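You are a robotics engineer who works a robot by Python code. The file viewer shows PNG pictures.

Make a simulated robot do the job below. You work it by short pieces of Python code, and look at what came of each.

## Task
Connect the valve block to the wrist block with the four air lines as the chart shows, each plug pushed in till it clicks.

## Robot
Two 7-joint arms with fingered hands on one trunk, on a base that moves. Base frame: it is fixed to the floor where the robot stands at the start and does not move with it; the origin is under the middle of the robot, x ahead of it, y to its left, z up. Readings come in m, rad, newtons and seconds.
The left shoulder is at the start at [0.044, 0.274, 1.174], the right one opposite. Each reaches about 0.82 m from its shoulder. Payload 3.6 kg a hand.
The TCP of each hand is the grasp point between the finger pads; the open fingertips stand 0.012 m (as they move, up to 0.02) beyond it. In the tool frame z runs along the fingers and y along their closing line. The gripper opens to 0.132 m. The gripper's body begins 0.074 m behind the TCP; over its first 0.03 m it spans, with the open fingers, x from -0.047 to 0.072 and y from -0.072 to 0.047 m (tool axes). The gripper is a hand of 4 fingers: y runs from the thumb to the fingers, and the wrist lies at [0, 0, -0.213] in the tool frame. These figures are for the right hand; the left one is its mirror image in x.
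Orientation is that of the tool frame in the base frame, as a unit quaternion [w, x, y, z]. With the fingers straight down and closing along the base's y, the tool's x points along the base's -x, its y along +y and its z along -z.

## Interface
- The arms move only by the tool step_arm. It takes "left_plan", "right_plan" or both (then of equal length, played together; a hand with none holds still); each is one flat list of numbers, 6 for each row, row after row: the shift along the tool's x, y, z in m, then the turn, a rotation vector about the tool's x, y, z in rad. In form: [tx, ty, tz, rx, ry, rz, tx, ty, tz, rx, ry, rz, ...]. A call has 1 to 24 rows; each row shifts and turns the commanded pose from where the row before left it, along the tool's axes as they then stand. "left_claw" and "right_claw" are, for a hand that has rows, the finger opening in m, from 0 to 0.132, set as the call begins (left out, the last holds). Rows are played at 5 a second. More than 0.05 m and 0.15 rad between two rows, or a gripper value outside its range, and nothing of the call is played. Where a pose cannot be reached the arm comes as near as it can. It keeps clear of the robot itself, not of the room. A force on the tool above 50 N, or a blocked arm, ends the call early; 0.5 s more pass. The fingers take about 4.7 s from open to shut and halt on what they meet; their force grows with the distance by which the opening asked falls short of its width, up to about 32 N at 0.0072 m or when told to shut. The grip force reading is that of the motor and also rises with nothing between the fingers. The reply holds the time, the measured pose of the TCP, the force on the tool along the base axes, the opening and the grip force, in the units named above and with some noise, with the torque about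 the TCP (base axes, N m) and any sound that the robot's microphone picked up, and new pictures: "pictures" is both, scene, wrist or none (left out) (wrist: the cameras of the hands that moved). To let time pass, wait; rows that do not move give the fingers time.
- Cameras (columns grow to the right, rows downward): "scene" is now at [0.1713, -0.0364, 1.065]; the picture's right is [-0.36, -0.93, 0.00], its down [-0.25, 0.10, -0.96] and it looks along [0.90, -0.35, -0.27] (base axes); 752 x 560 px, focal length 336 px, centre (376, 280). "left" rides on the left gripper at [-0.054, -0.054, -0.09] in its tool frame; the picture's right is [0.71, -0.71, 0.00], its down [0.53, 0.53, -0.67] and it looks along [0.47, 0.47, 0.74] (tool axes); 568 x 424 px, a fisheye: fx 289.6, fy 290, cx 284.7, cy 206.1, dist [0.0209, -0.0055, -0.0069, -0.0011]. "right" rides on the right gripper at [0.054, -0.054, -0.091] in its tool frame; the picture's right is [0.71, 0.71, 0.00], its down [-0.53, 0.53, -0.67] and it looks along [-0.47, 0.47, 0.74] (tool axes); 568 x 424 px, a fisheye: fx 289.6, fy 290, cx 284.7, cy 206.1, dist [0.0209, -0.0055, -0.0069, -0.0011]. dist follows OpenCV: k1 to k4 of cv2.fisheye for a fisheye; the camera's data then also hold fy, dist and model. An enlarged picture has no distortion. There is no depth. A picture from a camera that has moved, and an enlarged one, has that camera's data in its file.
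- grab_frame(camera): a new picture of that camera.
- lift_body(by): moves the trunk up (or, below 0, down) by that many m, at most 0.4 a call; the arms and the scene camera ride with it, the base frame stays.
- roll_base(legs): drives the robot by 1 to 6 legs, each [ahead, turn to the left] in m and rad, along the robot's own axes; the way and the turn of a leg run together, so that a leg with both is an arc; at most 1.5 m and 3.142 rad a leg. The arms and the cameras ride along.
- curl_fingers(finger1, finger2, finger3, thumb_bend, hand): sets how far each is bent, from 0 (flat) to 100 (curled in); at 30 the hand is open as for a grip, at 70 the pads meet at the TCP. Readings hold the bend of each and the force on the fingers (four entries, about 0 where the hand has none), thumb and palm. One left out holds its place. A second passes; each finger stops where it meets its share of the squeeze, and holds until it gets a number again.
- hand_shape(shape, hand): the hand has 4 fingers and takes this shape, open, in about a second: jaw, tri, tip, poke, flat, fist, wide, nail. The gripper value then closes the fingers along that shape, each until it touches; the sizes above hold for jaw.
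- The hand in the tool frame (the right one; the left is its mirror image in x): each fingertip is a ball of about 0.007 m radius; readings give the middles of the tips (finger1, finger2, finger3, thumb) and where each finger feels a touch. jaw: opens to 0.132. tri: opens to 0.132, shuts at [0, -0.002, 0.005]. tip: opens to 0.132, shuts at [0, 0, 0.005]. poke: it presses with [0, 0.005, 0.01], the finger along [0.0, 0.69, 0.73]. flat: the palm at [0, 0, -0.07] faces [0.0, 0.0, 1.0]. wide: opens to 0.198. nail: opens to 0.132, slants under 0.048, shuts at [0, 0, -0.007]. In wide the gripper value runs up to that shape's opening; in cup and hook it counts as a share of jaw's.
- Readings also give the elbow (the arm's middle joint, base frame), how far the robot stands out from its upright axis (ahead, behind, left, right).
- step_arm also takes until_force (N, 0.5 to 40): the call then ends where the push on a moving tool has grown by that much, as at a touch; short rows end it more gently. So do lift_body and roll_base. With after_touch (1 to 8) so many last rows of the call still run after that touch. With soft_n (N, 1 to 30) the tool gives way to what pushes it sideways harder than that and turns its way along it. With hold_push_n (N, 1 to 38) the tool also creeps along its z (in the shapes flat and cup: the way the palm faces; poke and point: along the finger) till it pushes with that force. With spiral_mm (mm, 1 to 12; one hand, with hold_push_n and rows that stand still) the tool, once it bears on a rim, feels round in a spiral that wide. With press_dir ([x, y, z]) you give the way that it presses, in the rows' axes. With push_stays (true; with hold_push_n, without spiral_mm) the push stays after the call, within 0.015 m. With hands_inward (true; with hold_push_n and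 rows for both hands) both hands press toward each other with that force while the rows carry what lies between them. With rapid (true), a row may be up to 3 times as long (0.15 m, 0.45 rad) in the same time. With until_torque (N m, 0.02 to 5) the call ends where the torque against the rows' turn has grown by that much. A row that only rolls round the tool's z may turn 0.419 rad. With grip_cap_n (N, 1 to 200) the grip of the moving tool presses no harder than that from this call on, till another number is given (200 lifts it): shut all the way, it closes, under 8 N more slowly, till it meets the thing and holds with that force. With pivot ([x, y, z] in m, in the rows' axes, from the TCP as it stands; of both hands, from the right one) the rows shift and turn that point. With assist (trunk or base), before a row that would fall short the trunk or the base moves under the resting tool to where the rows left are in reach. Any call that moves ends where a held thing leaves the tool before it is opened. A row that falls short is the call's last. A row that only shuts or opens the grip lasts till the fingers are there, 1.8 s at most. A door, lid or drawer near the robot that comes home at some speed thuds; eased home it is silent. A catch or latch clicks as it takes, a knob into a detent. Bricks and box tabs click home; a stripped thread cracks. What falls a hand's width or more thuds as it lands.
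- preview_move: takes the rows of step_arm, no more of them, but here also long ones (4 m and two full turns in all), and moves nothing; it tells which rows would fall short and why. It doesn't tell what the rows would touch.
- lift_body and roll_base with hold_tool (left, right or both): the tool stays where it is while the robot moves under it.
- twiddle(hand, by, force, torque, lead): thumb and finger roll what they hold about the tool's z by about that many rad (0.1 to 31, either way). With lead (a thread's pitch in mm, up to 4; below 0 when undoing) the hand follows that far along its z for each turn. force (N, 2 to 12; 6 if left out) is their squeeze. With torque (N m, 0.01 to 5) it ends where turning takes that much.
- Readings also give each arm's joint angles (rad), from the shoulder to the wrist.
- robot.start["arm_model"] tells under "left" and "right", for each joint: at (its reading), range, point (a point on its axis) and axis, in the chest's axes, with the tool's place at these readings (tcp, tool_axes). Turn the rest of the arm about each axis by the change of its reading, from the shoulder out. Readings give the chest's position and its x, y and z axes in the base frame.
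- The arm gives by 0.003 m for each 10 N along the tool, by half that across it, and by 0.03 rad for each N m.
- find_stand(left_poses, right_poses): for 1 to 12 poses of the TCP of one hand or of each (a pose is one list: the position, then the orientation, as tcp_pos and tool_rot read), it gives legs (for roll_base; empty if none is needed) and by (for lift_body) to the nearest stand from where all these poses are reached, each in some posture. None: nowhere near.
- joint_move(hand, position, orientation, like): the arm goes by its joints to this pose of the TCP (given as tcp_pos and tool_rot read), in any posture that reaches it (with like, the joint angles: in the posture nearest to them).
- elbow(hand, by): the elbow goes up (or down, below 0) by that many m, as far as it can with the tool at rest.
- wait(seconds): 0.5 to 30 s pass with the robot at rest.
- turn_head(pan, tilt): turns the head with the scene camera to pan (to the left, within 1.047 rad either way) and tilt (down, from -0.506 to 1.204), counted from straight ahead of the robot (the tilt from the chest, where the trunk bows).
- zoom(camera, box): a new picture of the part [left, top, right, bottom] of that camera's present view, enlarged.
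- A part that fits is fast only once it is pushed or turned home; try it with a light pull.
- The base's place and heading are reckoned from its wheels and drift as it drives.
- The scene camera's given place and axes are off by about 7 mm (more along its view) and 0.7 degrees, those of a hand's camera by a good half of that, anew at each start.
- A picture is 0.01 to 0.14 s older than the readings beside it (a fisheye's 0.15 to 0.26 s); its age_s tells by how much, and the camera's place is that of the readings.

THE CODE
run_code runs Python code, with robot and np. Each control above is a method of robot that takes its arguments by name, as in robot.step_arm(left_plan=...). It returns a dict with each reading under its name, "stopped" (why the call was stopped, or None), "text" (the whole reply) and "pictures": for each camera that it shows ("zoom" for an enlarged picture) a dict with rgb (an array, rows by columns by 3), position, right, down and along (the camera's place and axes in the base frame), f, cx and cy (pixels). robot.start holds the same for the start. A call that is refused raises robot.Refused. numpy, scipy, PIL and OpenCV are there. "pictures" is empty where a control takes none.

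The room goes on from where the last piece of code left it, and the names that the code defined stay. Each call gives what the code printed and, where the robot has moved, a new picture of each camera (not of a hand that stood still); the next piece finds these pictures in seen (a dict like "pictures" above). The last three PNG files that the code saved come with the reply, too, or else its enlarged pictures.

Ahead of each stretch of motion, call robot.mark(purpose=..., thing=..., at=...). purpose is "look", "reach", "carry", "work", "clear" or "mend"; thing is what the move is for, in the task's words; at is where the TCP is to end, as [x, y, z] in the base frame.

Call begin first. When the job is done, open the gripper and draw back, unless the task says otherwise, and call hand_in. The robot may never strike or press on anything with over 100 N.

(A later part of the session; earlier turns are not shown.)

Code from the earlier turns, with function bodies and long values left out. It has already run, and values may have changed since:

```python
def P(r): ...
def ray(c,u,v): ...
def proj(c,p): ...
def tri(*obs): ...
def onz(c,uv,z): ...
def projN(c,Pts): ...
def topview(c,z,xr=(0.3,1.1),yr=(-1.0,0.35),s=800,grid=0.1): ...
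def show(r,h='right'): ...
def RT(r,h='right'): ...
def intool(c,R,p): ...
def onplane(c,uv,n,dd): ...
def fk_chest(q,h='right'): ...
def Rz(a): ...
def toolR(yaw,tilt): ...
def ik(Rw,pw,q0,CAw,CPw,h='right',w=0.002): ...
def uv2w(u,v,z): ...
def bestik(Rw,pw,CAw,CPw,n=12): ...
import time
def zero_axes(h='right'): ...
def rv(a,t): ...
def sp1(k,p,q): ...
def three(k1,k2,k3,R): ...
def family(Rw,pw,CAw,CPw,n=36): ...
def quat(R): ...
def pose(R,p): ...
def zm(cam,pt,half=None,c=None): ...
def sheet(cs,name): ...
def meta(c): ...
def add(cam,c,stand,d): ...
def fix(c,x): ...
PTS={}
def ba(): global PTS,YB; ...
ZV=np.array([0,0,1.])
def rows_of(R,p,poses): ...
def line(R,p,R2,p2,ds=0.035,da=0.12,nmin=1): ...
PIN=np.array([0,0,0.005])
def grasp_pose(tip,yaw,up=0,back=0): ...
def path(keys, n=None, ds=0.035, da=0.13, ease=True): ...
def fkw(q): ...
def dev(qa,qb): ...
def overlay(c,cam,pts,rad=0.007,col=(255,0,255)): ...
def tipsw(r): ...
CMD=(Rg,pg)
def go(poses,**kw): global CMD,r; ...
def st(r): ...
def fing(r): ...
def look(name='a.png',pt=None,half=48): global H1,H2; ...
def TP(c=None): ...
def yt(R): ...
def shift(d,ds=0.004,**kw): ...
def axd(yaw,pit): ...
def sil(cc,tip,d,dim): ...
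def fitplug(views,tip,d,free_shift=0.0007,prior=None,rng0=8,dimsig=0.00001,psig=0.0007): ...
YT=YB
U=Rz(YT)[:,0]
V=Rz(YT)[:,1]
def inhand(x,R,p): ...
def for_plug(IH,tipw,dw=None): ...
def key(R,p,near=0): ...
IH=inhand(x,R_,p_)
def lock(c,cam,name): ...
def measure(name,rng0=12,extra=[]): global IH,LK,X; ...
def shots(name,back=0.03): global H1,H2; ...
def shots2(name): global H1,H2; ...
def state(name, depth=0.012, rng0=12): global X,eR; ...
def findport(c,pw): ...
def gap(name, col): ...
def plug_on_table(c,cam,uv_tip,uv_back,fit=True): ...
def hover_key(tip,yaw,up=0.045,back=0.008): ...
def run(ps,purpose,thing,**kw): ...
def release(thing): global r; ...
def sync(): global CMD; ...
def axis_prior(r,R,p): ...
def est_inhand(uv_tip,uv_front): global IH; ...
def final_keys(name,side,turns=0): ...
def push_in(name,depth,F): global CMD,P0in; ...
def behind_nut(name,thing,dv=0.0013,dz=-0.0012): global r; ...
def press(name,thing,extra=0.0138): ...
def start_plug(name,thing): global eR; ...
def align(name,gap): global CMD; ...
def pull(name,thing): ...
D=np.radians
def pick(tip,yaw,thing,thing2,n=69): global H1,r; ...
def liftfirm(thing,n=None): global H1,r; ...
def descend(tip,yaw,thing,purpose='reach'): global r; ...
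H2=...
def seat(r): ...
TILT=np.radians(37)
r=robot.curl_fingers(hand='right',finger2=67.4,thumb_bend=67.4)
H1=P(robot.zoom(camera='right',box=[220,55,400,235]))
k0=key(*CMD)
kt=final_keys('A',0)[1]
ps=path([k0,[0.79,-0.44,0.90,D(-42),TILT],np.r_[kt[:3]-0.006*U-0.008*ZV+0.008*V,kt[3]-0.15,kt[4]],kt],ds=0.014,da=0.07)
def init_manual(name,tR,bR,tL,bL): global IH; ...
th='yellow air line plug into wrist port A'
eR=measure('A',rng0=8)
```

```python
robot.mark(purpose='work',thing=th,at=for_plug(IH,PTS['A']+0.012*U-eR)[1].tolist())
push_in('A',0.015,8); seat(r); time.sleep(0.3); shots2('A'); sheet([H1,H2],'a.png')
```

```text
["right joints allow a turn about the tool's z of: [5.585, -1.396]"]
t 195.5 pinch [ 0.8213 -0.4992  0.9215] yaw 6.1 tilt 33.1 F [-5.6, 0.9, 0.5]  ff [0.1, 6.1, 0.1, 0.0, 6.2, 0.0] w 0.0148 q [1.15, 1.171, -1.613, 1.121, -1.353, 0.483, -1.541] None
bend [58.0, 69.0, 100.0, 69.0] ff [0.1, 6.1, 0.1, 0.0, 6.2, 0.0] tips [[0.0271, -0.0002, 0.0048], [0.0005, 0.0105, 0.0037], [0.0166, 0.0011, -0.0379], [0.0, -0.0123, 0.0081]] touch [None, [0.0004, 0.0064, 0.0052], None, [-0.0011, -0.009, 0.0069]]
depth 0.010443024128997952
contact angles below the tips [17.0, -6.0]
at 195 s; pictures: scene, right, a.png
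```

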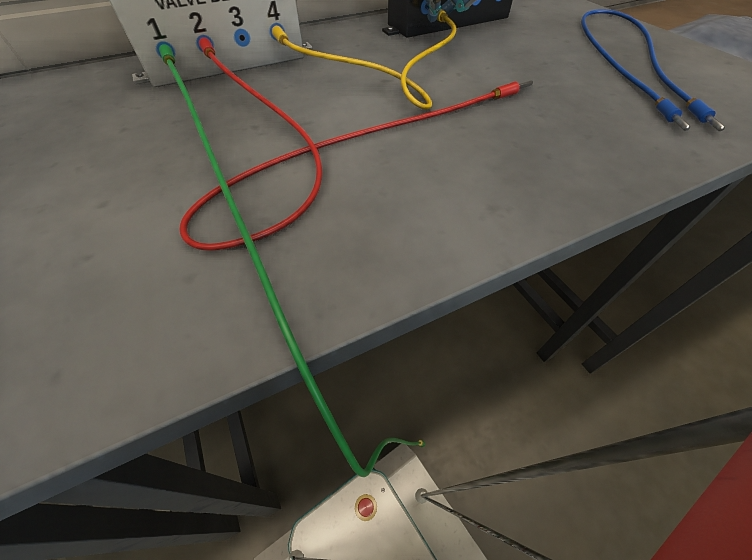

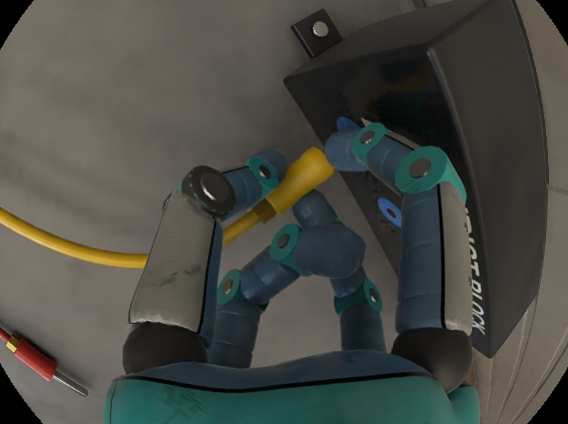

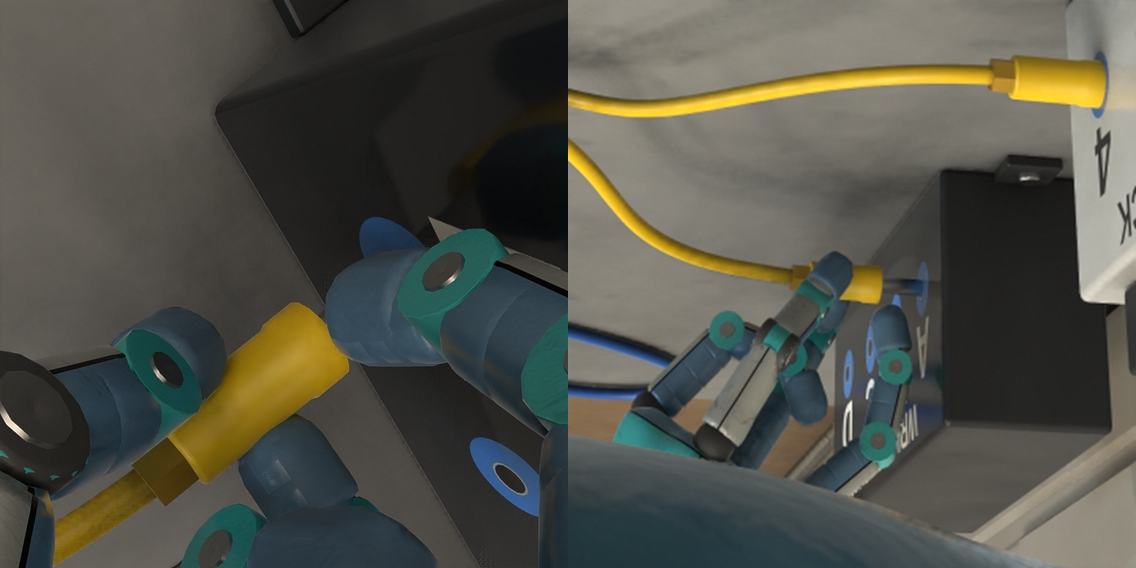

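```python
X[:3]=PTS['A']+0.0108*U
try: behind_nut('A',th,dv=0.0008,dz=-0.001)
except Exception as e: print('err',e); sheet([H1,H2],'a.png')
```

```text
["right joints allow a turn about the tool's z of: [4.712, -3.491]"]
t 198.7 pinch [ 0.7985 -0.4963  0.9193] yaw -7.9 tilt 43.2 F [0.7, -0.2, -0.6]  ff [0.0, 0.0, 0.0, 0.0, 0.1, 0.0] w 0.0187 q [1.087, 1.278, -1.616, 1.457, -2.423, 0.442, -0.298] None
t 199.6 pinch [ 0.798  -0.4964  0.9206] yaw -7.9 tilt 43.2 F [-0.2, 0.5, 0.2] [0.14, 0.37, 0.16] ff [0.1, 0.0, 0.0, 0.0, 0.3, 0.1] w 0.0143 q [1.087, 1.278, -1.616, 1.461, -2.423, 0.442, -0.298] None
bend [57.0, 70.0, 100.0, 70.0] ff [0.1, 0.0, 0.0, 0.0, 0.3, 0.1] tips [[0.028, -0.0008, 0.0055], [0.0002, 0.008, 0.0042], [0.0166, 0.0011, -0.0379], [0.0, -0.0079, 0.0053]] touch None
right port px [420.9 124.8] ring r 0.0106 shift [ 0.0004 -0.0009  0.001 ]
left port px [348.7 297.9] ring r 0.0106 shift [ 0.0013  0.0016 -0.0055]
depth 12.3 mm yaw 1.4 pitch 3.1; pinch 73.1 mm behind tip, off v 0.7 z 4.1
at 200 s; pictures: scene, right, a.png
```

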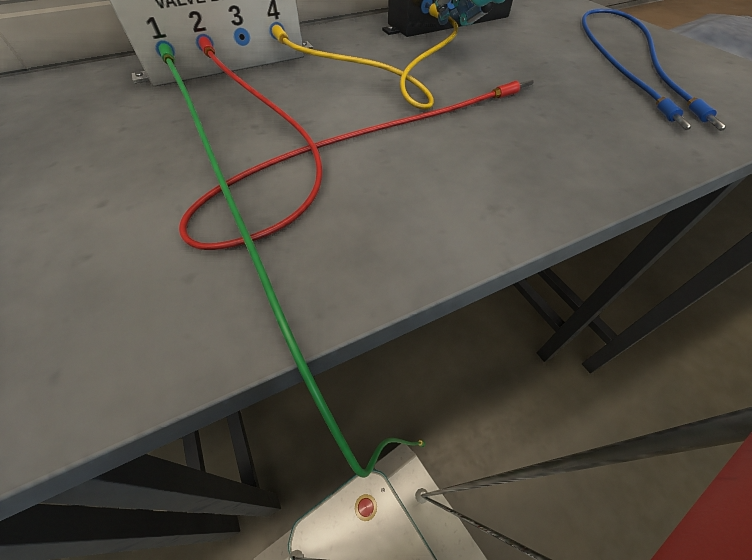

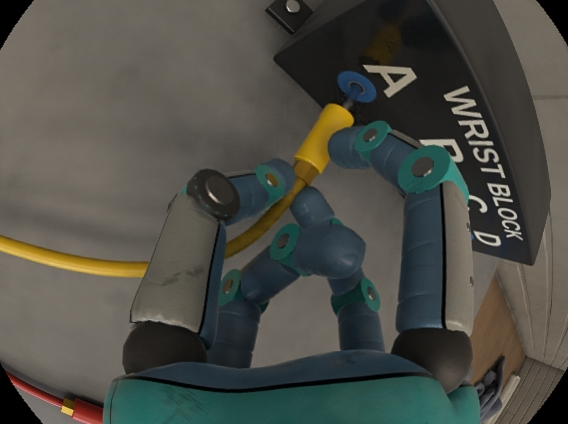

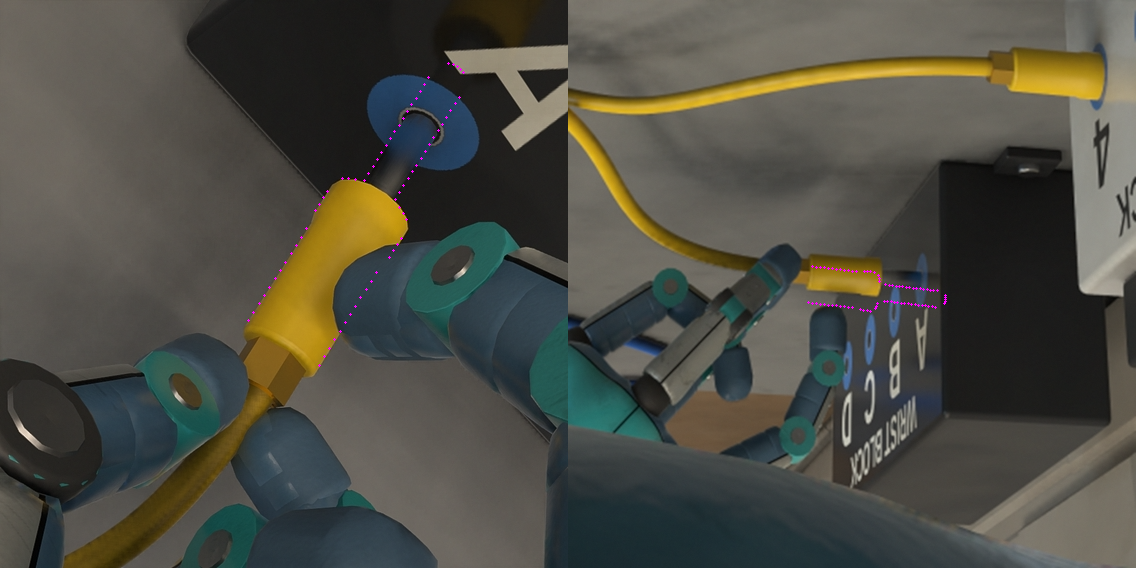

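```python
X[:3]=PTS['A']+0.011*U
if press('A',th): pull('A','light pull on the yellow plug in port A')
M4=zm('scene',[0.635,-0.47,0.889],60); sheet([M4],'b.png')
```

```text
["right joints allow a turn about the tool's z of: [4.712, -3.491]", 'heard: snap']
t 203.2 pinch [ 0.8196 -0.4979  0.918 ] yaw -7.8 tilt 42.5 F [-23.9, 6.5, 4.2]  ff [0.0, 6.9, 0.0, 0.0, 11.9, 0.0] w 0.0139 q [1.143, 1.201, -1.679, 1.318, -2.257, 0.391, -0.429] None
bend [57.0, 69.0, 100.0, 70.0] ff [0.0, 6.9, 0.0, 0.0, 11.9, 0.0] tips [[0.028, -0.0008, 0.0055], [0.0003, 0.0099, 0.0048], [0.0166, 0.0011, -0.0379], [0.0005, -0.0055, 0.0053]] touch [None, [0.0028, 0.0077, 0.006], None, [0.0026, -0.0036, 0.0069]]
["right joints allow a turn about the tool's z of: [4.712, -3.491]"]
t 204.9 pinch [ 0.814  -0.4983  0.9209] yaw -7.9 tilt 43.3 F [5.2, -1.1, 1.2]  ff [0.0, 0.1, 0.0, 0.1, 0.0, 0.1] w 0.0148 q [1.108, 1.239, -1.628, 1.382, -2.353, 0.417, -0.363] None
at 205 s; pictures: scene, right, a.png, b.png
```

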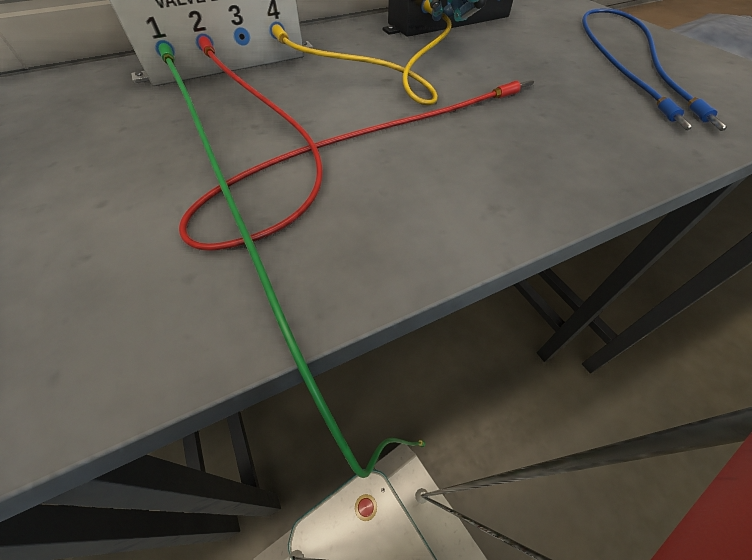

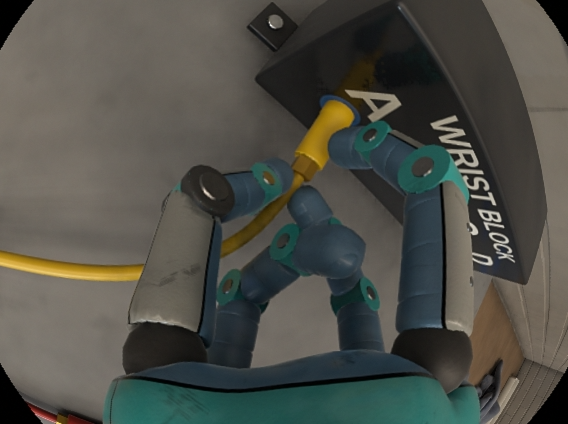

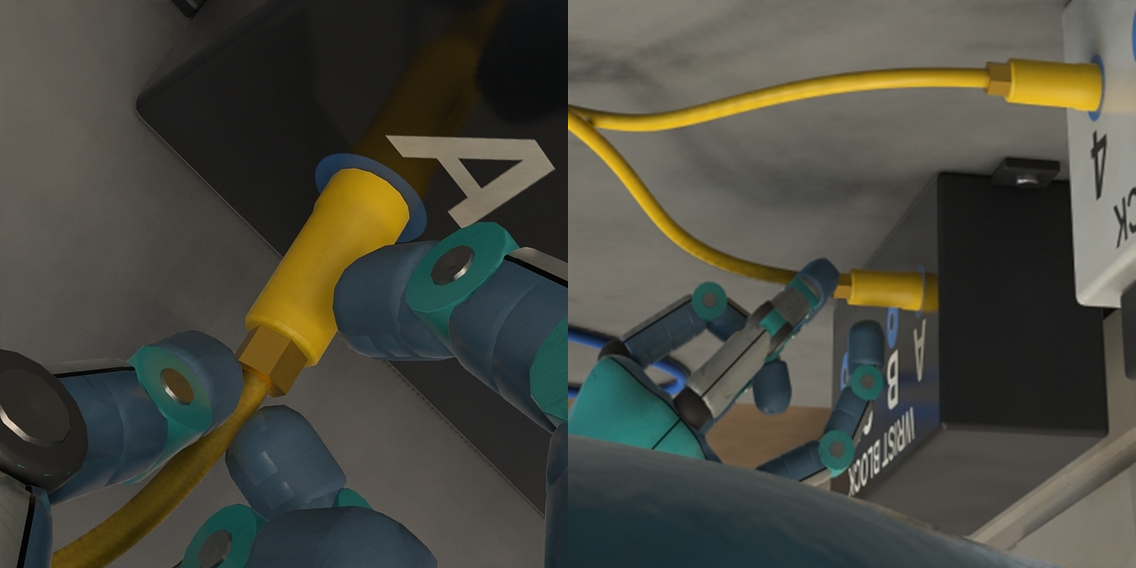

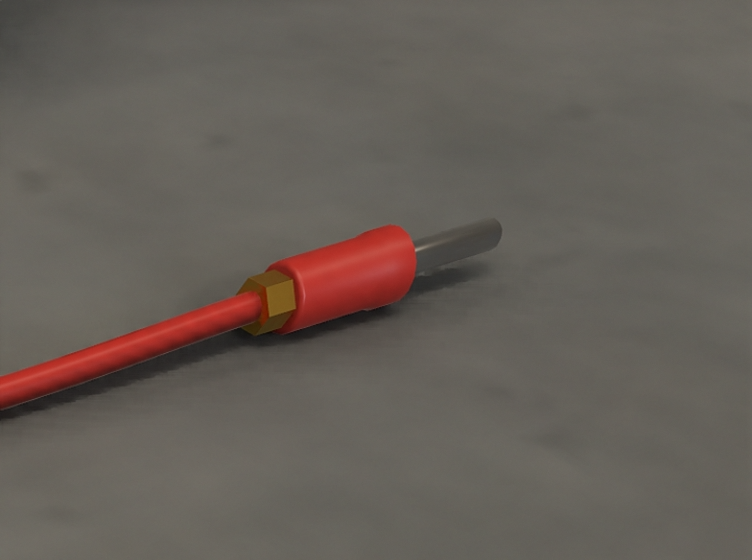

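```python
TILT=np.radians(39)
tip,yaw=plug_on_table(M4,'scene',(500,229),(256,305))
release('yellow plug in port A'); k0=key(*CMD); kh=hover_key(tip,yaw)
ps=path([k0,k0+np.r_[-0.02*U+0.04*ZV,0,0],[0.70,-0.47,0.98,D(-55),TILT],kh],ds=0.03,da=0.125)
if run(ps,'reach','red air line, second plug'):
    time.sleep(0.3); H1=P(robot.zoom(camera='right',box=[190,55,390,255]))
```

```text
tip [ 0.6271 -0.5059  0.8882] yaw -94.7 len 0.0696
bend [59.0, 62.0, 100.0, 63.0] ff [0.0, 0.0, 0.0, 0.0, 0.1, 0.1] tips [[0.0247, -0.0008, 0.0049], [-0.0011, 0.0195, 0.0047], [0.0166, 0.0011, -0.0379], [-0.0002, -0.0201, 0.0059]] touch None
16 [0.028 0.124] every row is in reach
["right joints allow a turn about the tool's z of: [2.094, -4.189]"]
t 209.3 pinch [ 0.6328 -0.4462  0.9333] yaw -94.9 tilt 39.4 F [0.1, -0.3, 0.5]  ff [0.0, 0.1, 0.0, 0.1, 0.1, 0.1] w 0.0168 q [1.112, 1.084, -1.456, 1.745, -2.1, 1.765, 1.044] None
at 209 s; pictures: scene, right, 518_zoom.png
```

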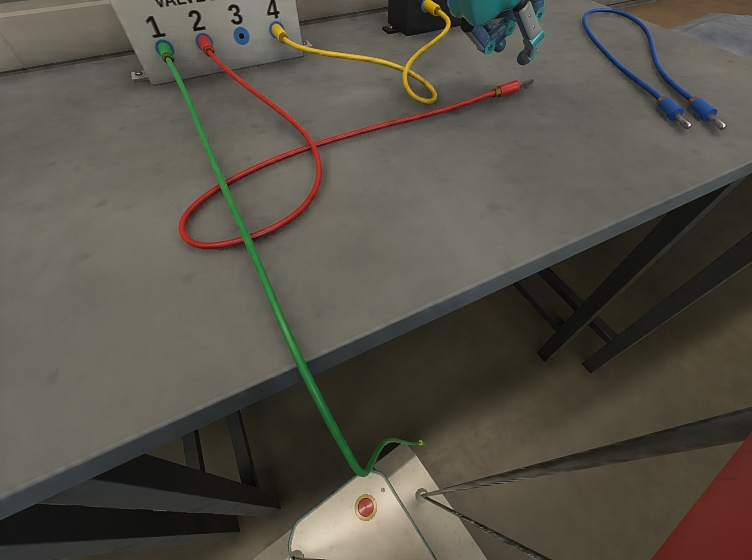

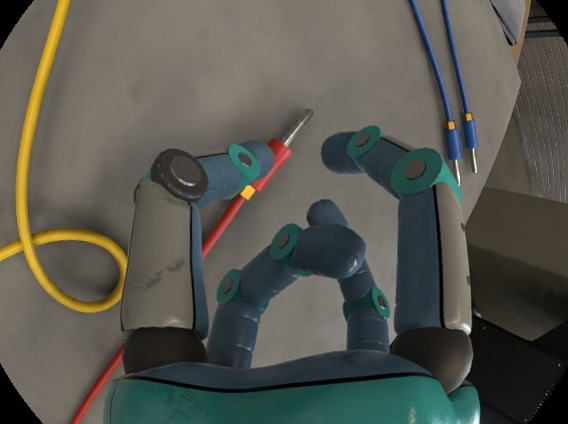

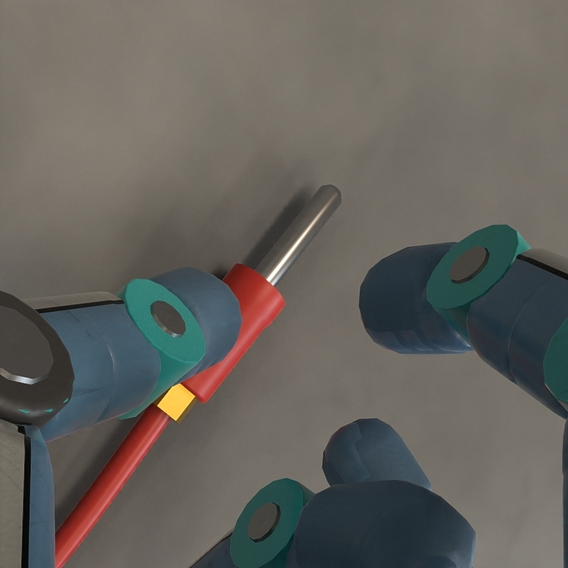

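```python
def descend(tip,yaw,thing,purpose='reach'):
    global r
    sync(); off=CMD[1]-TP()[1]; off[2]=0; tip=tip+off
    G1=grasp_pose(tip,yaw,up=0.022,back=0.001); G2=grasp_pose(tip,yaw,up=0.005); G3=grasp_pose(tip,yaw,up=0.0008)
    ok=run(line(*CMD,*G1,ds=0.009)+line(*G1,*G2,ds=0.006)+line(*G2,*G3,ds=0.0022),purpose,thing,until_force=5)
    print('z',(TP()[1]+TP()[0]@PIN)[2]); return ok and not r['stopped']
def pick(tip,yaw,thing,thing2):
    global r,H1
    ok=descend(tip,yaw,thing)
    if ok:
        ff=r['right_finger forces']
        if max(ff[1],ff[4])<0.25: shift([0,0,-0.0008]); st(r)
        elif ff[1]+ff[4]>2.2: shift([0,0,0.0008]); st(r)
        r=robot.curl_fingers(hand='right',finger2=67.4,thumb_bend=67.4); st(r); fing(r); seat(r); ff=r['right_finger forces']
        ok=min(ff[1],ff[4])>1.8
        if ok:
            robot.mark(purpose='carry',thing=thing2,at=(CMD[1]+0.007*ZV).tolist())
            shift([0,0,0.0075],ds=0.0025); st(r); fing(r); seat(r)
    time.sleep(0.3); H1=P(robot.zoom(camera='right',box=[220,55,400,235])); sheet([H1],'a.png'); return ok
tip,yaw=plug_on_table(H1,'right',(336,186),(164,412))
print(pick(tip,yaw,'red air line, second plug','red air line plug to wrist port B'))
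```

```text
tip [ 0.6249 -0.5004  0.8882] yaw -97.9 len 0.0670
8 [0.008 0.018] every row is in reach
["right joints allow a turn about the tool's z of: [2.269, -4.189]"]
t 211.9 pinch [ 0.6311 -0.4506  0.8886] yaw -98.1 tilt 38.7 F [0.6, 0.7, 3.1]  ff [0.0, 1.1, 0.0, 0.0, 1.2, 0.0] w 0.0168 q [1.044, 1.023, -1.471, 1.635, -2.136, 1.695, 1.08] None
z 0.8898904092506632
["right joints allow a turn about the tool's z of: [2.269, -4.189]", 'stopped in row 1 (right hand): the held thing left the tool; the commanded pose is now the measured one']
t 212.4 pinch [ 0.6315 -0.4506  0.8891] yaw -98.1 tilt 38.7 F [0.8, -0.7, 1.9]  ff [0.1, 1.7, 0.1, 0.0, 0.0, 0.0] w 0.0167 q [1.045, 1.021, -1.471, 1.634, -2.135, 1.696, 1.077] stopped in row 1 (right hand): the held thing left the tool; the commanded pose is now the measured one
t 213.7 pinch [ 0.6319 -0.4491  0.8898] yaw -98.2 tilt 38.8 F [-0.3, 0.6, 3.4] [-0.42, 0.46, 2.83] ff [0.1, 5.1, 0.1, 0.0, 1.4, 0.0] w 0.0121 q [1.047, 1.021, -1.471, 1.634, -2.133, 1.7, 1.077] None
bend [59.0, 65.0, 100.0, 67.0] ff [0.1, 5.1, 0.1, 0.0, 1.4, 0.0] tips [[0.0247, -0.0008, 0.0049], [-0.0001, 0.0134, 0.0071], [0.0166, 0.0011, -0.0379], [-0.0002, -0.0109, 0.0044]] touch [None, [-0.003, 0.0106, 0.0115], None, [-0.002, -0.0054, 0.0062]]
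contact angles below the tips [62.0, 25.0]
False
at 214 s; pictures: scene, right, a.png
```

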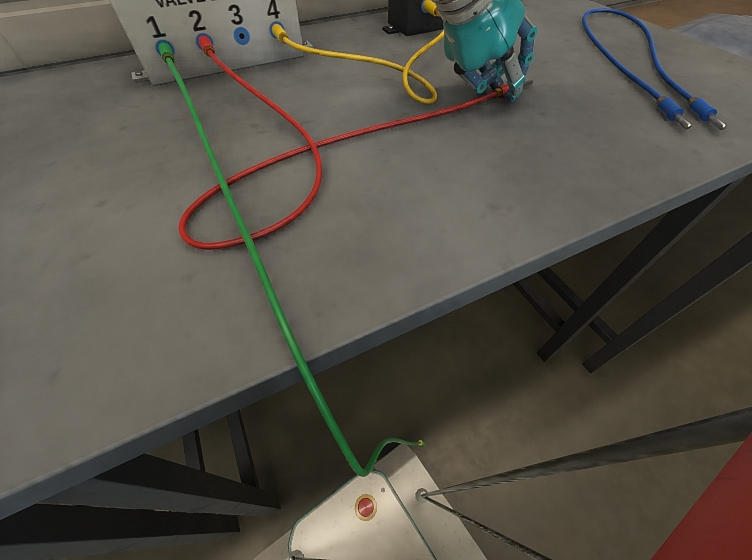

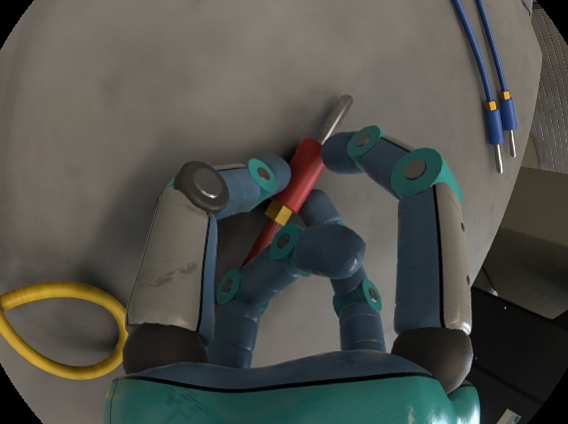

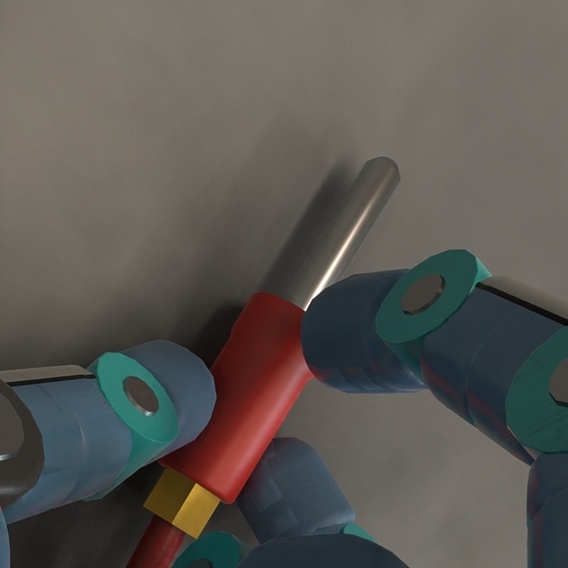

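```python
robot.mark(purpose='carry',thing='red air line plug to wrist port B',at=(CMD[1]+0.007*ZV).tolist())
shift([0,0,0.0075],ds=0.0015); st(r); fing(r); seat(r)
time.sleep(0.3); H1=P(robot.zoom(camera='right',box=[220,55,400,235])); M4=zm('scene',[0.63,-0.46,0.895],50); sheet([H1,M4],'a.png')
```

```text
["right joints allow a turn about the tool's z of: [2.094, -4.189]"]
t 215.5 pinch [ 0.6321 -0.4496  0.8964] yaw -98.1 tilt 38.7 F [0.4, -0.2, 0.4]  ff [0.0, 2.1, 0.0, 0.0, 2.0, 0.0] w 0.0125 q [1.054, 1.035, -1.466, 1.651, -2.126, 1.71, 1.077] None
bend [59.0, 65.0, 100.0, 66.0] ff [0.0, 2.1, 0.0, 0.0, 2.0, 0.0] tips [[0.0247, -0.0008, 0.0049], [0.0, 0.0111, 0.0091], [0.0166, 0.0011, -0.0379], [-0.0004, -0.0111, 0.0038]] touch [None, [-0.0008, 0.0059, 0.0092], None, [-0.0009, -0.0074, 0.0067]]
contact angles below the tips [6.0, 33.0]
at 216 s; pictures: scene, right, a.png
```

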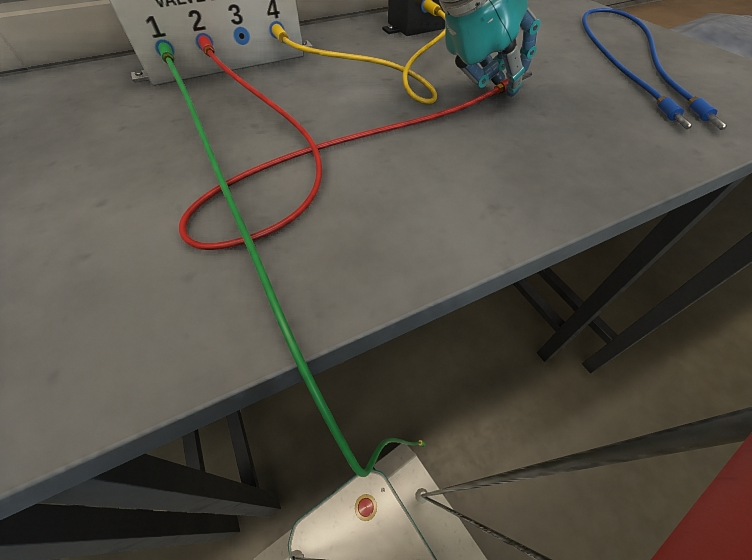

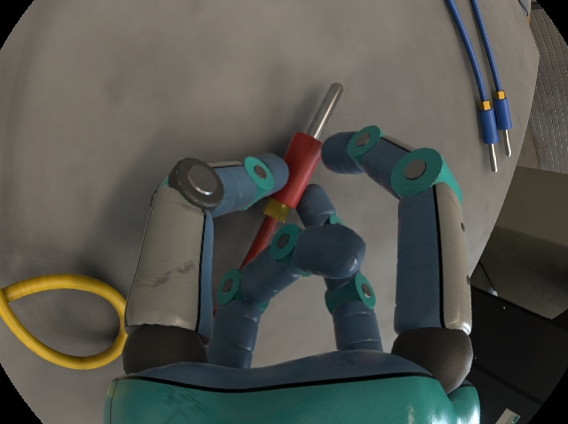

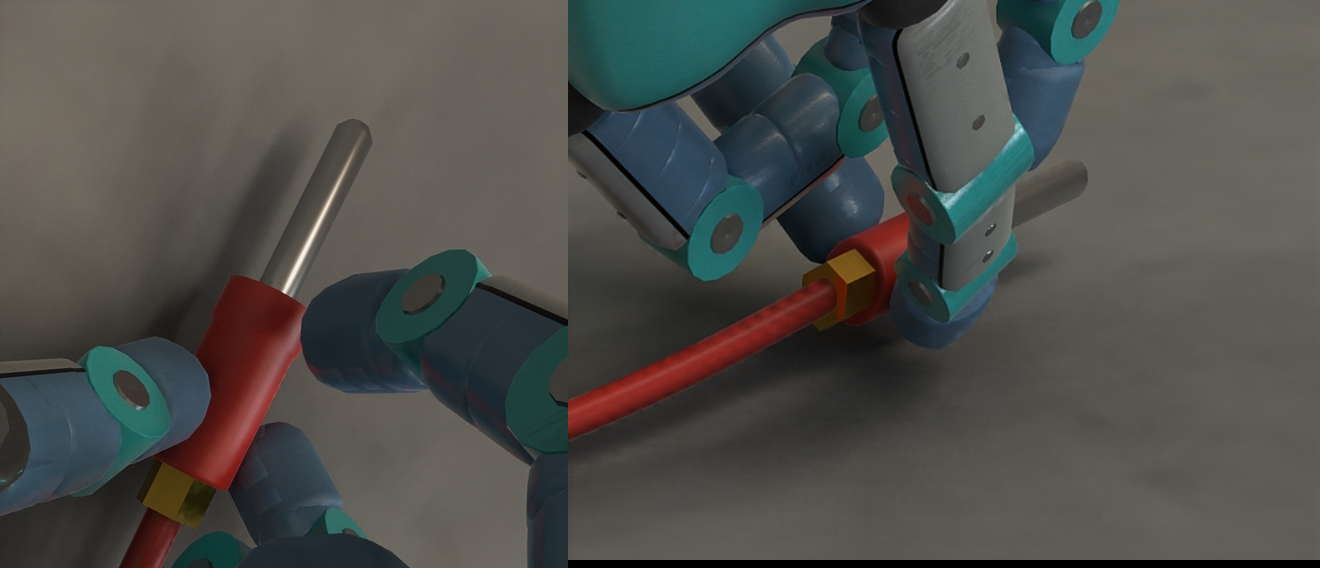

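```python
robot.mark(purpose='mend',thing='red plug, pinch anew',at=(CMD[1]-0.0065*ZV).tolist())
shift([0,0,-0.0045],ds=0.0025); C0=CMD
r=robot.curl_fingers(hand='right',finger2=63,thumb_bend=63); fing(r)
shift(np.array([0,0,-0.002])+0.002*Rz(yaw)[:,0]); time.sleep(0.3); st(r); fing(r)
H1=P(robot.zoom(camera='right',box=[220,55,400,235])); M4=zm('scene',[0.63,-0.46,0.895],50); sheet([H1,M4],'a.png')
```

```text
["right joints allow a turn about the tool's z of: [2.269, -4.189]"]
bend [59.0, 63.0, 100.0, 63.0] ff [0.1, 0.0, 0.1, 0.1, 0.0, 0.0] tips [[0.0247, -0.0008, 0.0049], [-0.0003, 0.0177, 0.0062], [0.0166, 0.0011, -0.0379], [0.0002, -0.0189, 0.0044]] touch None
["right joints allow a turn about the tool's z of: [2.269, -4.189]"]
t 217.9 pinch [ 0.6318 -0.4519  0.8897] yaw -98.1 tilt 38.7 F [0.9, -0.6, 0.1]  ff [0.0, 0.0, 0.0, 0.0, 0.0, 0.1] w 0.0159 q [1.044, 1.028, -1.47, 1.637, -2.135, 1.695, 1.073] None
bend [59.0, 63.0, 100.0, 63.0] ff [0.0, 0.0, 0.0, 0.0, 0.0, 0.1] tips [[0.0247, -0.0008, 0.0049], [-0.0002, 0.0179, 0.005], [0.0166, 0.0011, -0.0379], [-0.0009, -0.0169, 0.0041]] touch None
at 218 s; pictures: scene, right, a.png
```

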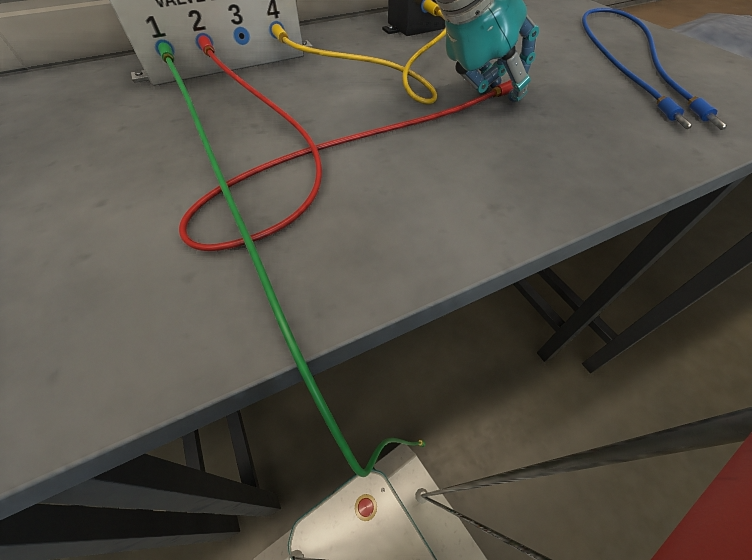

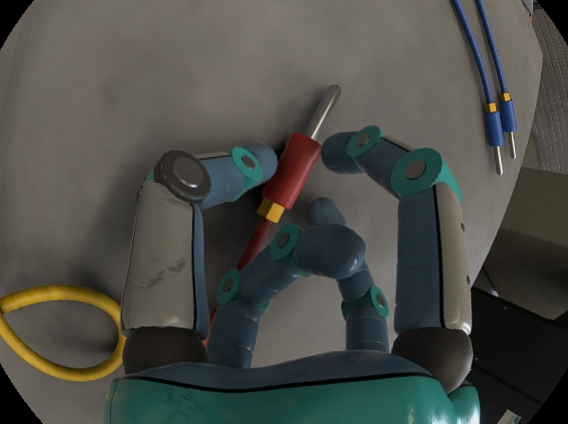

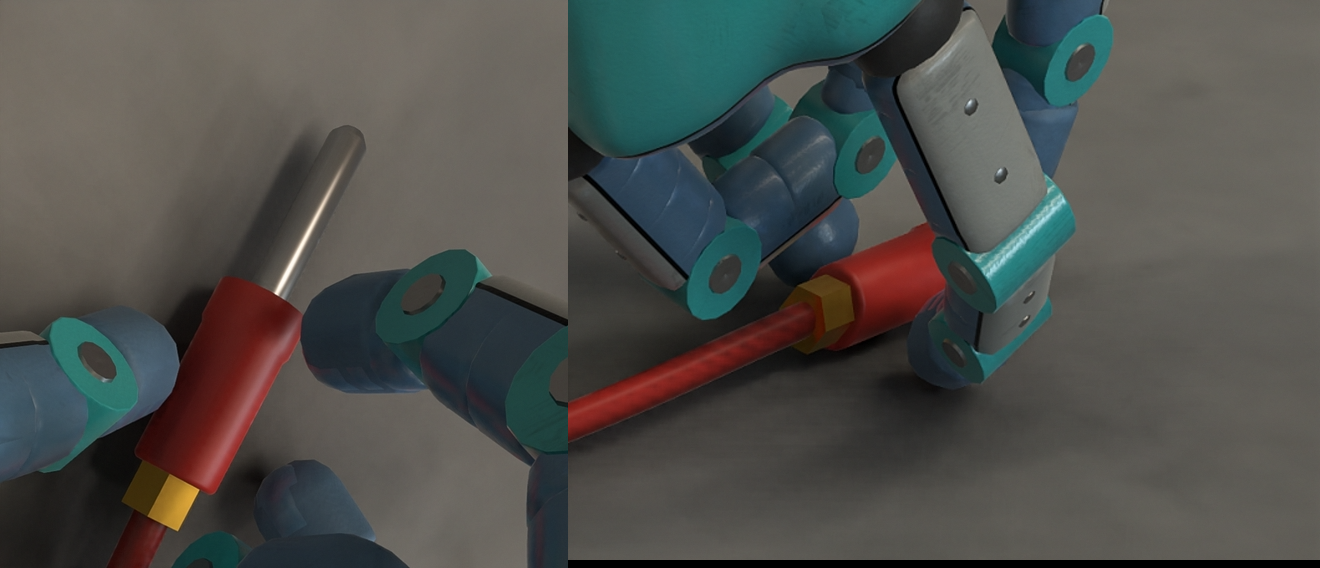

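```python
tip,yaw2=plug_on_table(H1,'right',(353,126),(151,512)); R_,p_=TP(H1); ctr=tip-0.051*Rz(yaw2)[:,0]; dlt=ctr-(p_+R_@PIN); dlt[2]=0; print(dlt)
R_,p_=CMD; Rn=rv(Rz(yaw2)[:,0],D(-1.5))@Rz(0.6*(yaw2-yaw))@R_; pn=p_+R_@PIN+dlt-Rn@PIN
go(line(R_,p_,Rn,pn,ds=0.003,da=0.05,nmin=2)); st(r)
r=robot.curl_fingers(hand='right',finger2=67.6,thumb_bend=67.6); st(r); fing(r); seat(r); ff=r['right_finger forces']
if min(ff[1],ff[4])>1.8:
    robot.mark(purpose='carry',thing='red air line plug to wrist port B',at=(CMD[1]+0.007*ZV).tolist())
    shift([0,0,0.0075],ds=0.0025); st(r); fing(r); seat(r)
time.sleep(0.3); H1=P(robot.zoom(camera='right',box=[220,55,400,235])); M4=zm('scene',[0.63,-0.46,0.895],50); sheet([H1,M4],'a.png')
```

```text
tip [ 0.6361 -0.5043  0.8882] yaw -90.8 len 0.0664
[ 0.0053 -0.0005  0.    ]
["right joints allow a turn about the tool's z of: [2.269, -4.189]"]
t 218.6 pinch [ 0.6366 -0.4526  0.8895] yaw -94.0 tilt 39.0 F [0.4, 0.1, 0.5]  ff [0.0, 0.0, 0.0, 0.1, 0.0, 0.0] w 0.0159 q [1.054, 1.028, -1.485, 1.637, -2.154, 1.681, 1.005] None
t 219.8 pinch [ 0.6367 -0.4524  0.8897] yaw -93.9 tilt 39.1 F [0.1, 0.5, 0.2] [0.0, 0.06, 0.1] ff [0.0, 2.5, 0.0, 0.0, 2.1, 0.0] w 0.0126 q [1.054, 1.028, -1.485, 1.637, -2.154, 1.681, 1.007] None
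bend [59.0, 67.0, 100.0, 67.0] ff [0.0, 2.5, 0.0, 0.0, 2.1, 0.0] tips [[0.0247, -0.0008, 0.0049], [-0.0002, 0.0113, 0.0055], [0.0166, 0.0011, -0.0379], [0.0002, -0.0119, 0.0048]] touch [None, [-0.0009, 0.0068, 0.0067], None, [-0.0009, -0.006, 0.0072]]
contact angles below the tips [18.0, 22.0]
["right joints allow a turn about the tool's z of: [2.269, -4.189]"]
t 220.9 pinch [ 0.6368 -0.4527  0.8972] yaw -93.8 tilt 38.9 F [0.5, 0.8, 0.6]  ff [0.1, 2.5, 0.1, 0.1, 2.3, 0.0] w 0.0128 q [1.063, 1.04, -1.48, 1.656, -2.145, 1.691, 1.005] None
bend [59.0, 67.0, 100.0, 67.0] ff [0.1, 2.5, 0.1, 0.1, 2.3, 0.0] tips [[0.0247, -0.0008, 0.0049], [-0.0001, 0.011, 0.0057], [0.0166, 0.0011, -0.0379], [0.0002, -0.0119, 0.0048]] touch [None, [-0.0003, 0.0063, 0.0073], None, [-0.0001, -0.0066, 0.0068]]
contact angles below the tips [17.0, 17.0]
at 221 s; pictures: scene, right, a.png
```

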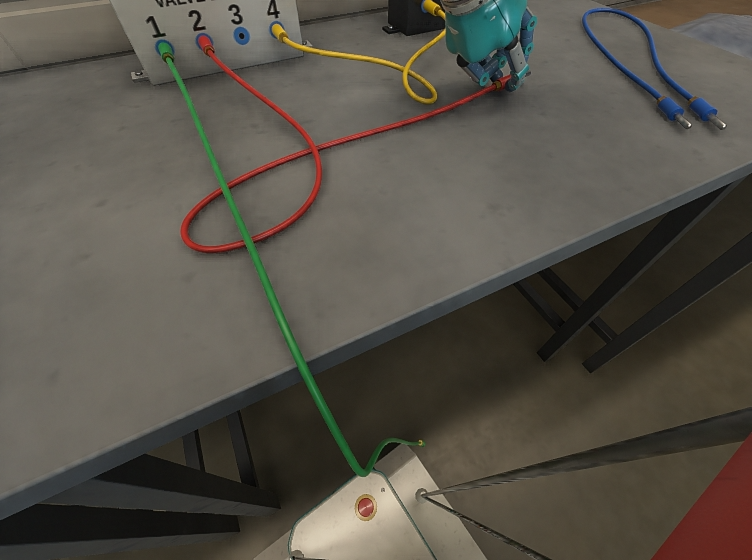

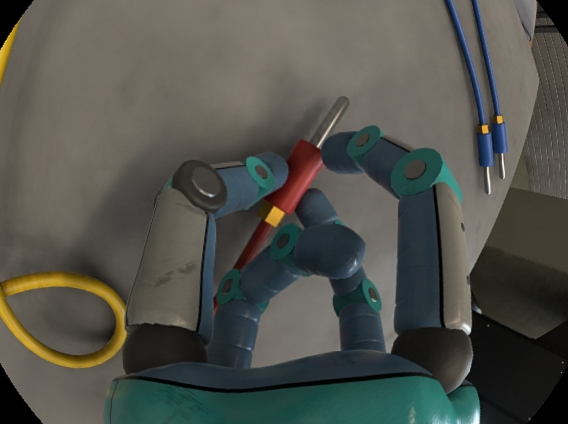

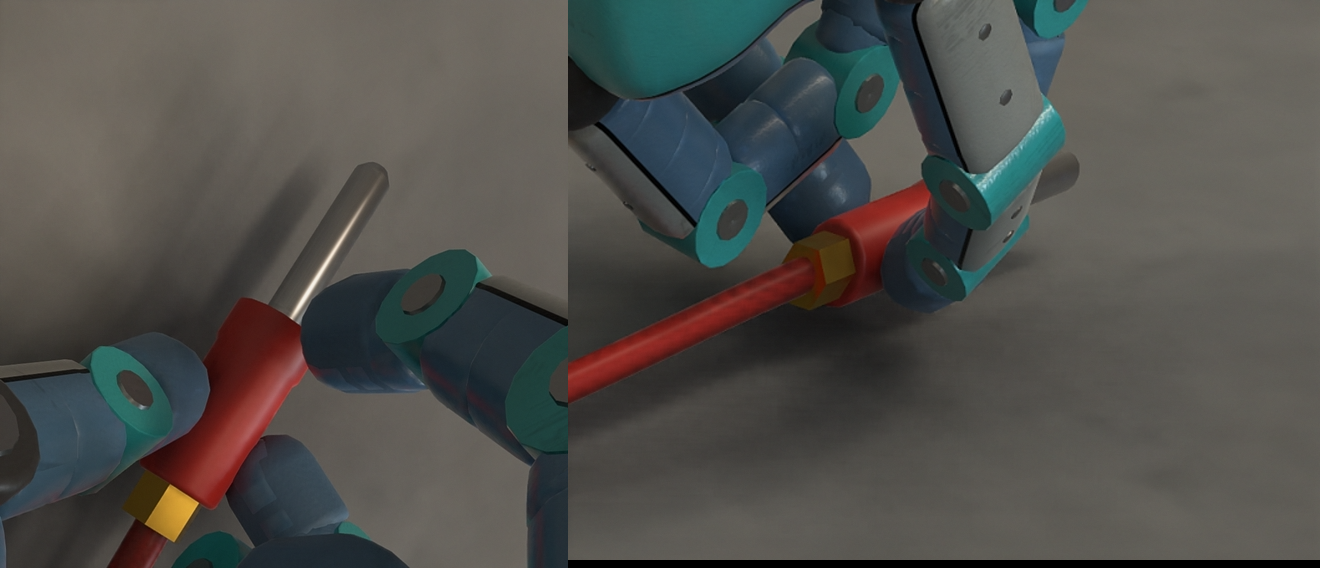

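```python
sheet(est_inhand((380,163),(264,328)),'b.png')
sync(); k0=key(*CMD); kt=final_keys('B',0)[1]; print(kt)
ps=path([k0,[0.645,-0.52,0.899,D(-80),TILT],[0.70,-0.57,0.899,D(-50),TILT],[0.76,-0.56,0.90,D(-25),TILT]],ds=0.018,da=0.085)
if run(ps,'carry','red air line plug to wrist port B'):
    fing(r); seat(r); time.sleep(0.3); H1=P(robot.zoom(camera='right',box=[220,55,400,235])); sheet([H1],'a.png')
```

```text
in hand yaw -0.4 pitch 5.9, tip 49.6 mm ahead (array([ 0.0372, -0.0019,  0.0413]), array([0.776 , 0.0063, 0.6307]))
[ 0.7884 -0.5475  0.9249 -0.1324  0.6825]
18 [0.017 0.08 ] every row is in reach
["right joints allow a turn about the tool's z of: [4.189, -3.665]"]
t 225.0 pinch [ 0.7603 -0.5585  0.899 ] yaw -25.0 tilt 38.7 F [-0.4, 0.3, 0.7]  ff [0.0, 2.4, 0.0, 0.0, 2.4, 0.1] w 0.0128 q [1.056, 1.312, -1.639, 1.442, -2.375, 0.574, -0.124] None
bend [59.0, 67.0, 100.0, 67.0] ff [0.0, 2.4, 0.0, 0.0, 2.4, 0.1] tips [[0.0247, -0.0008, 0.0049], [-0.0001, 0.011, 0.0057], [0.0166, 0.0011, -0.0379], [0.0002, -0.0119, 0.0048]] touch [None, [-0.0013, 0.0055, 0.0074], None, [-0.0011, -0.0081, 0.0063]]
contact angles below the tips [21.0, 28.0]
at 225 s; pictures: scene, right, b.png, a.png
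```

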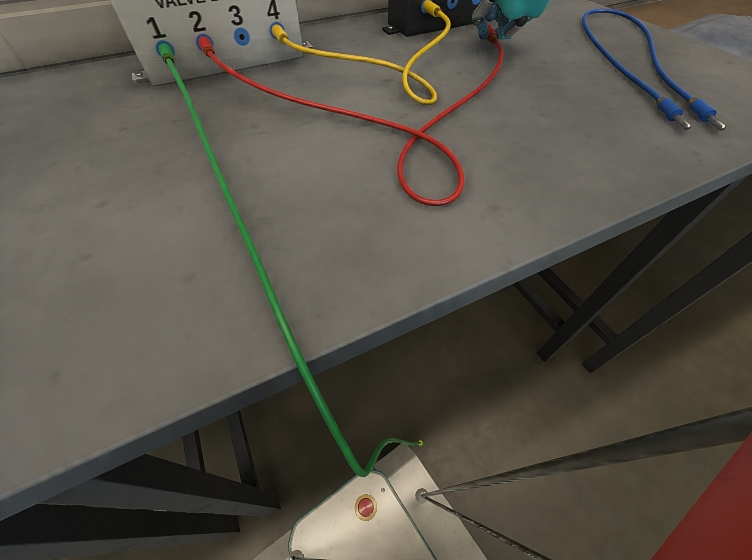

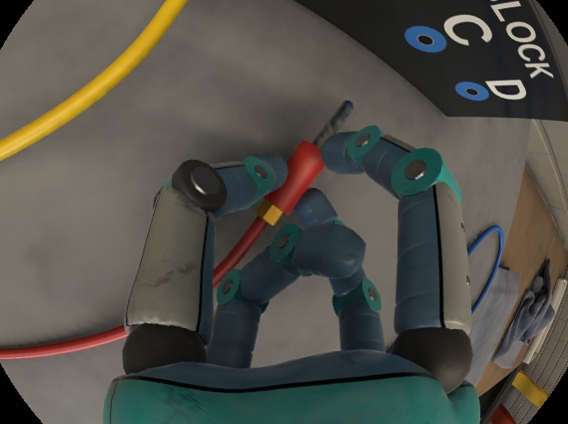

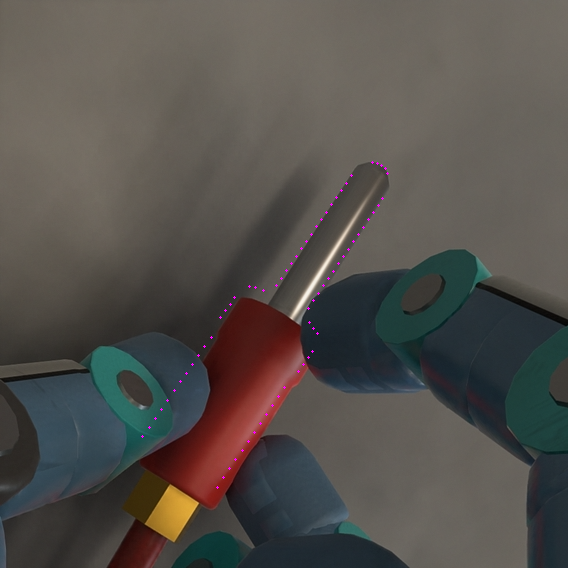

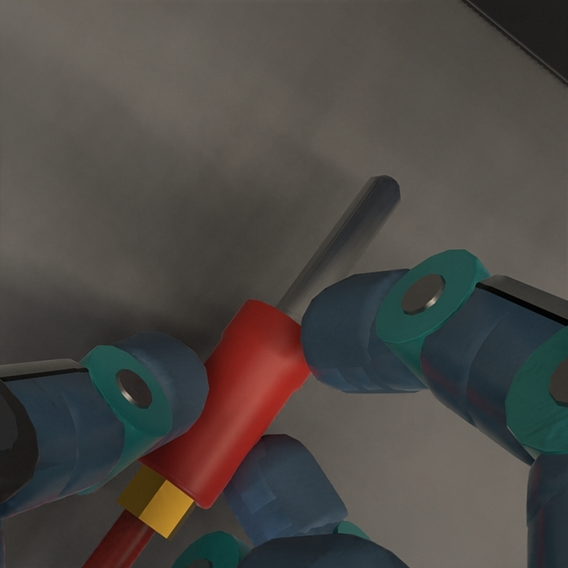

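```python
est_inhand((392,177),(268,331))
sync(); k0=key(*CMD); kt=final_keys('B',0)[1]; print(kt)
if run(path([k0,kt],ds=0.012,da=0.07),'carry','red air line plug to wrist port B'):
    fing(r); seat(r)
    if not r['stopped']: time.sleep(0.3); shots('B'); sheet([H1,H2],'b.png'); eR=measure('B',rng0=16)
```

```text
in hand yaw -4.7 pitch 8.6, tip 51.1 mm ahead (array([0.0375, 0.0011, 0.0402]), array([0.8023, 0.081 , 0.5915]))
[ 0.789  -0.5484  0.9262 -0.0576  0.6353]
8 [0.007 0.063] every row is in reach
["right joints allow a turn about the tool's z of: [6.109, -1.745]"]
t 227.2 pinch [ 0.789  -0.5481  0.9251] yaw -3.2 tilt 36.7 F [0.1, -0.4, -0.4]  ff [0.1, 2.2, 0.0, 0.0, 2.4, 0.1] w 0.0128 q [1.23, 1.312, -1.838, 1.288, -1.557, 0.298, -1.14] None
bend [59.0, 67.0, 100.0, 67.0] ff [0.1, 2.2, 0.0, 0.0, 2.4, 0.1] tips [[0.0247, -0.0008, 0.0049], [-0.0001, 0.011, 0.0057], [0.0166, 0.0011, -0.0379], [0.0002, -0.0119, 0.0048]] touch [None, [0.0003, 0.0067, 0.0071], None, [-0.0019, -0.0077, 0.0065]]
contact angles below the tips [11.0, 32.0]
right port px [366.2 196.9] ring r 0.0107 shift [ 0.0005 -0.0009  0.0008]
left port px [342.  284.8] ring r 0.0106 shift [-0.0006 -0.0002  0.0008]
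tip-port u,v,z mm [-12.6   2.3   4.4] yaw err 4.4 pitch 3.2 resid [ 0.  0. -0.]
at 228 s; pictures: scene, right, b.png, a.png
```

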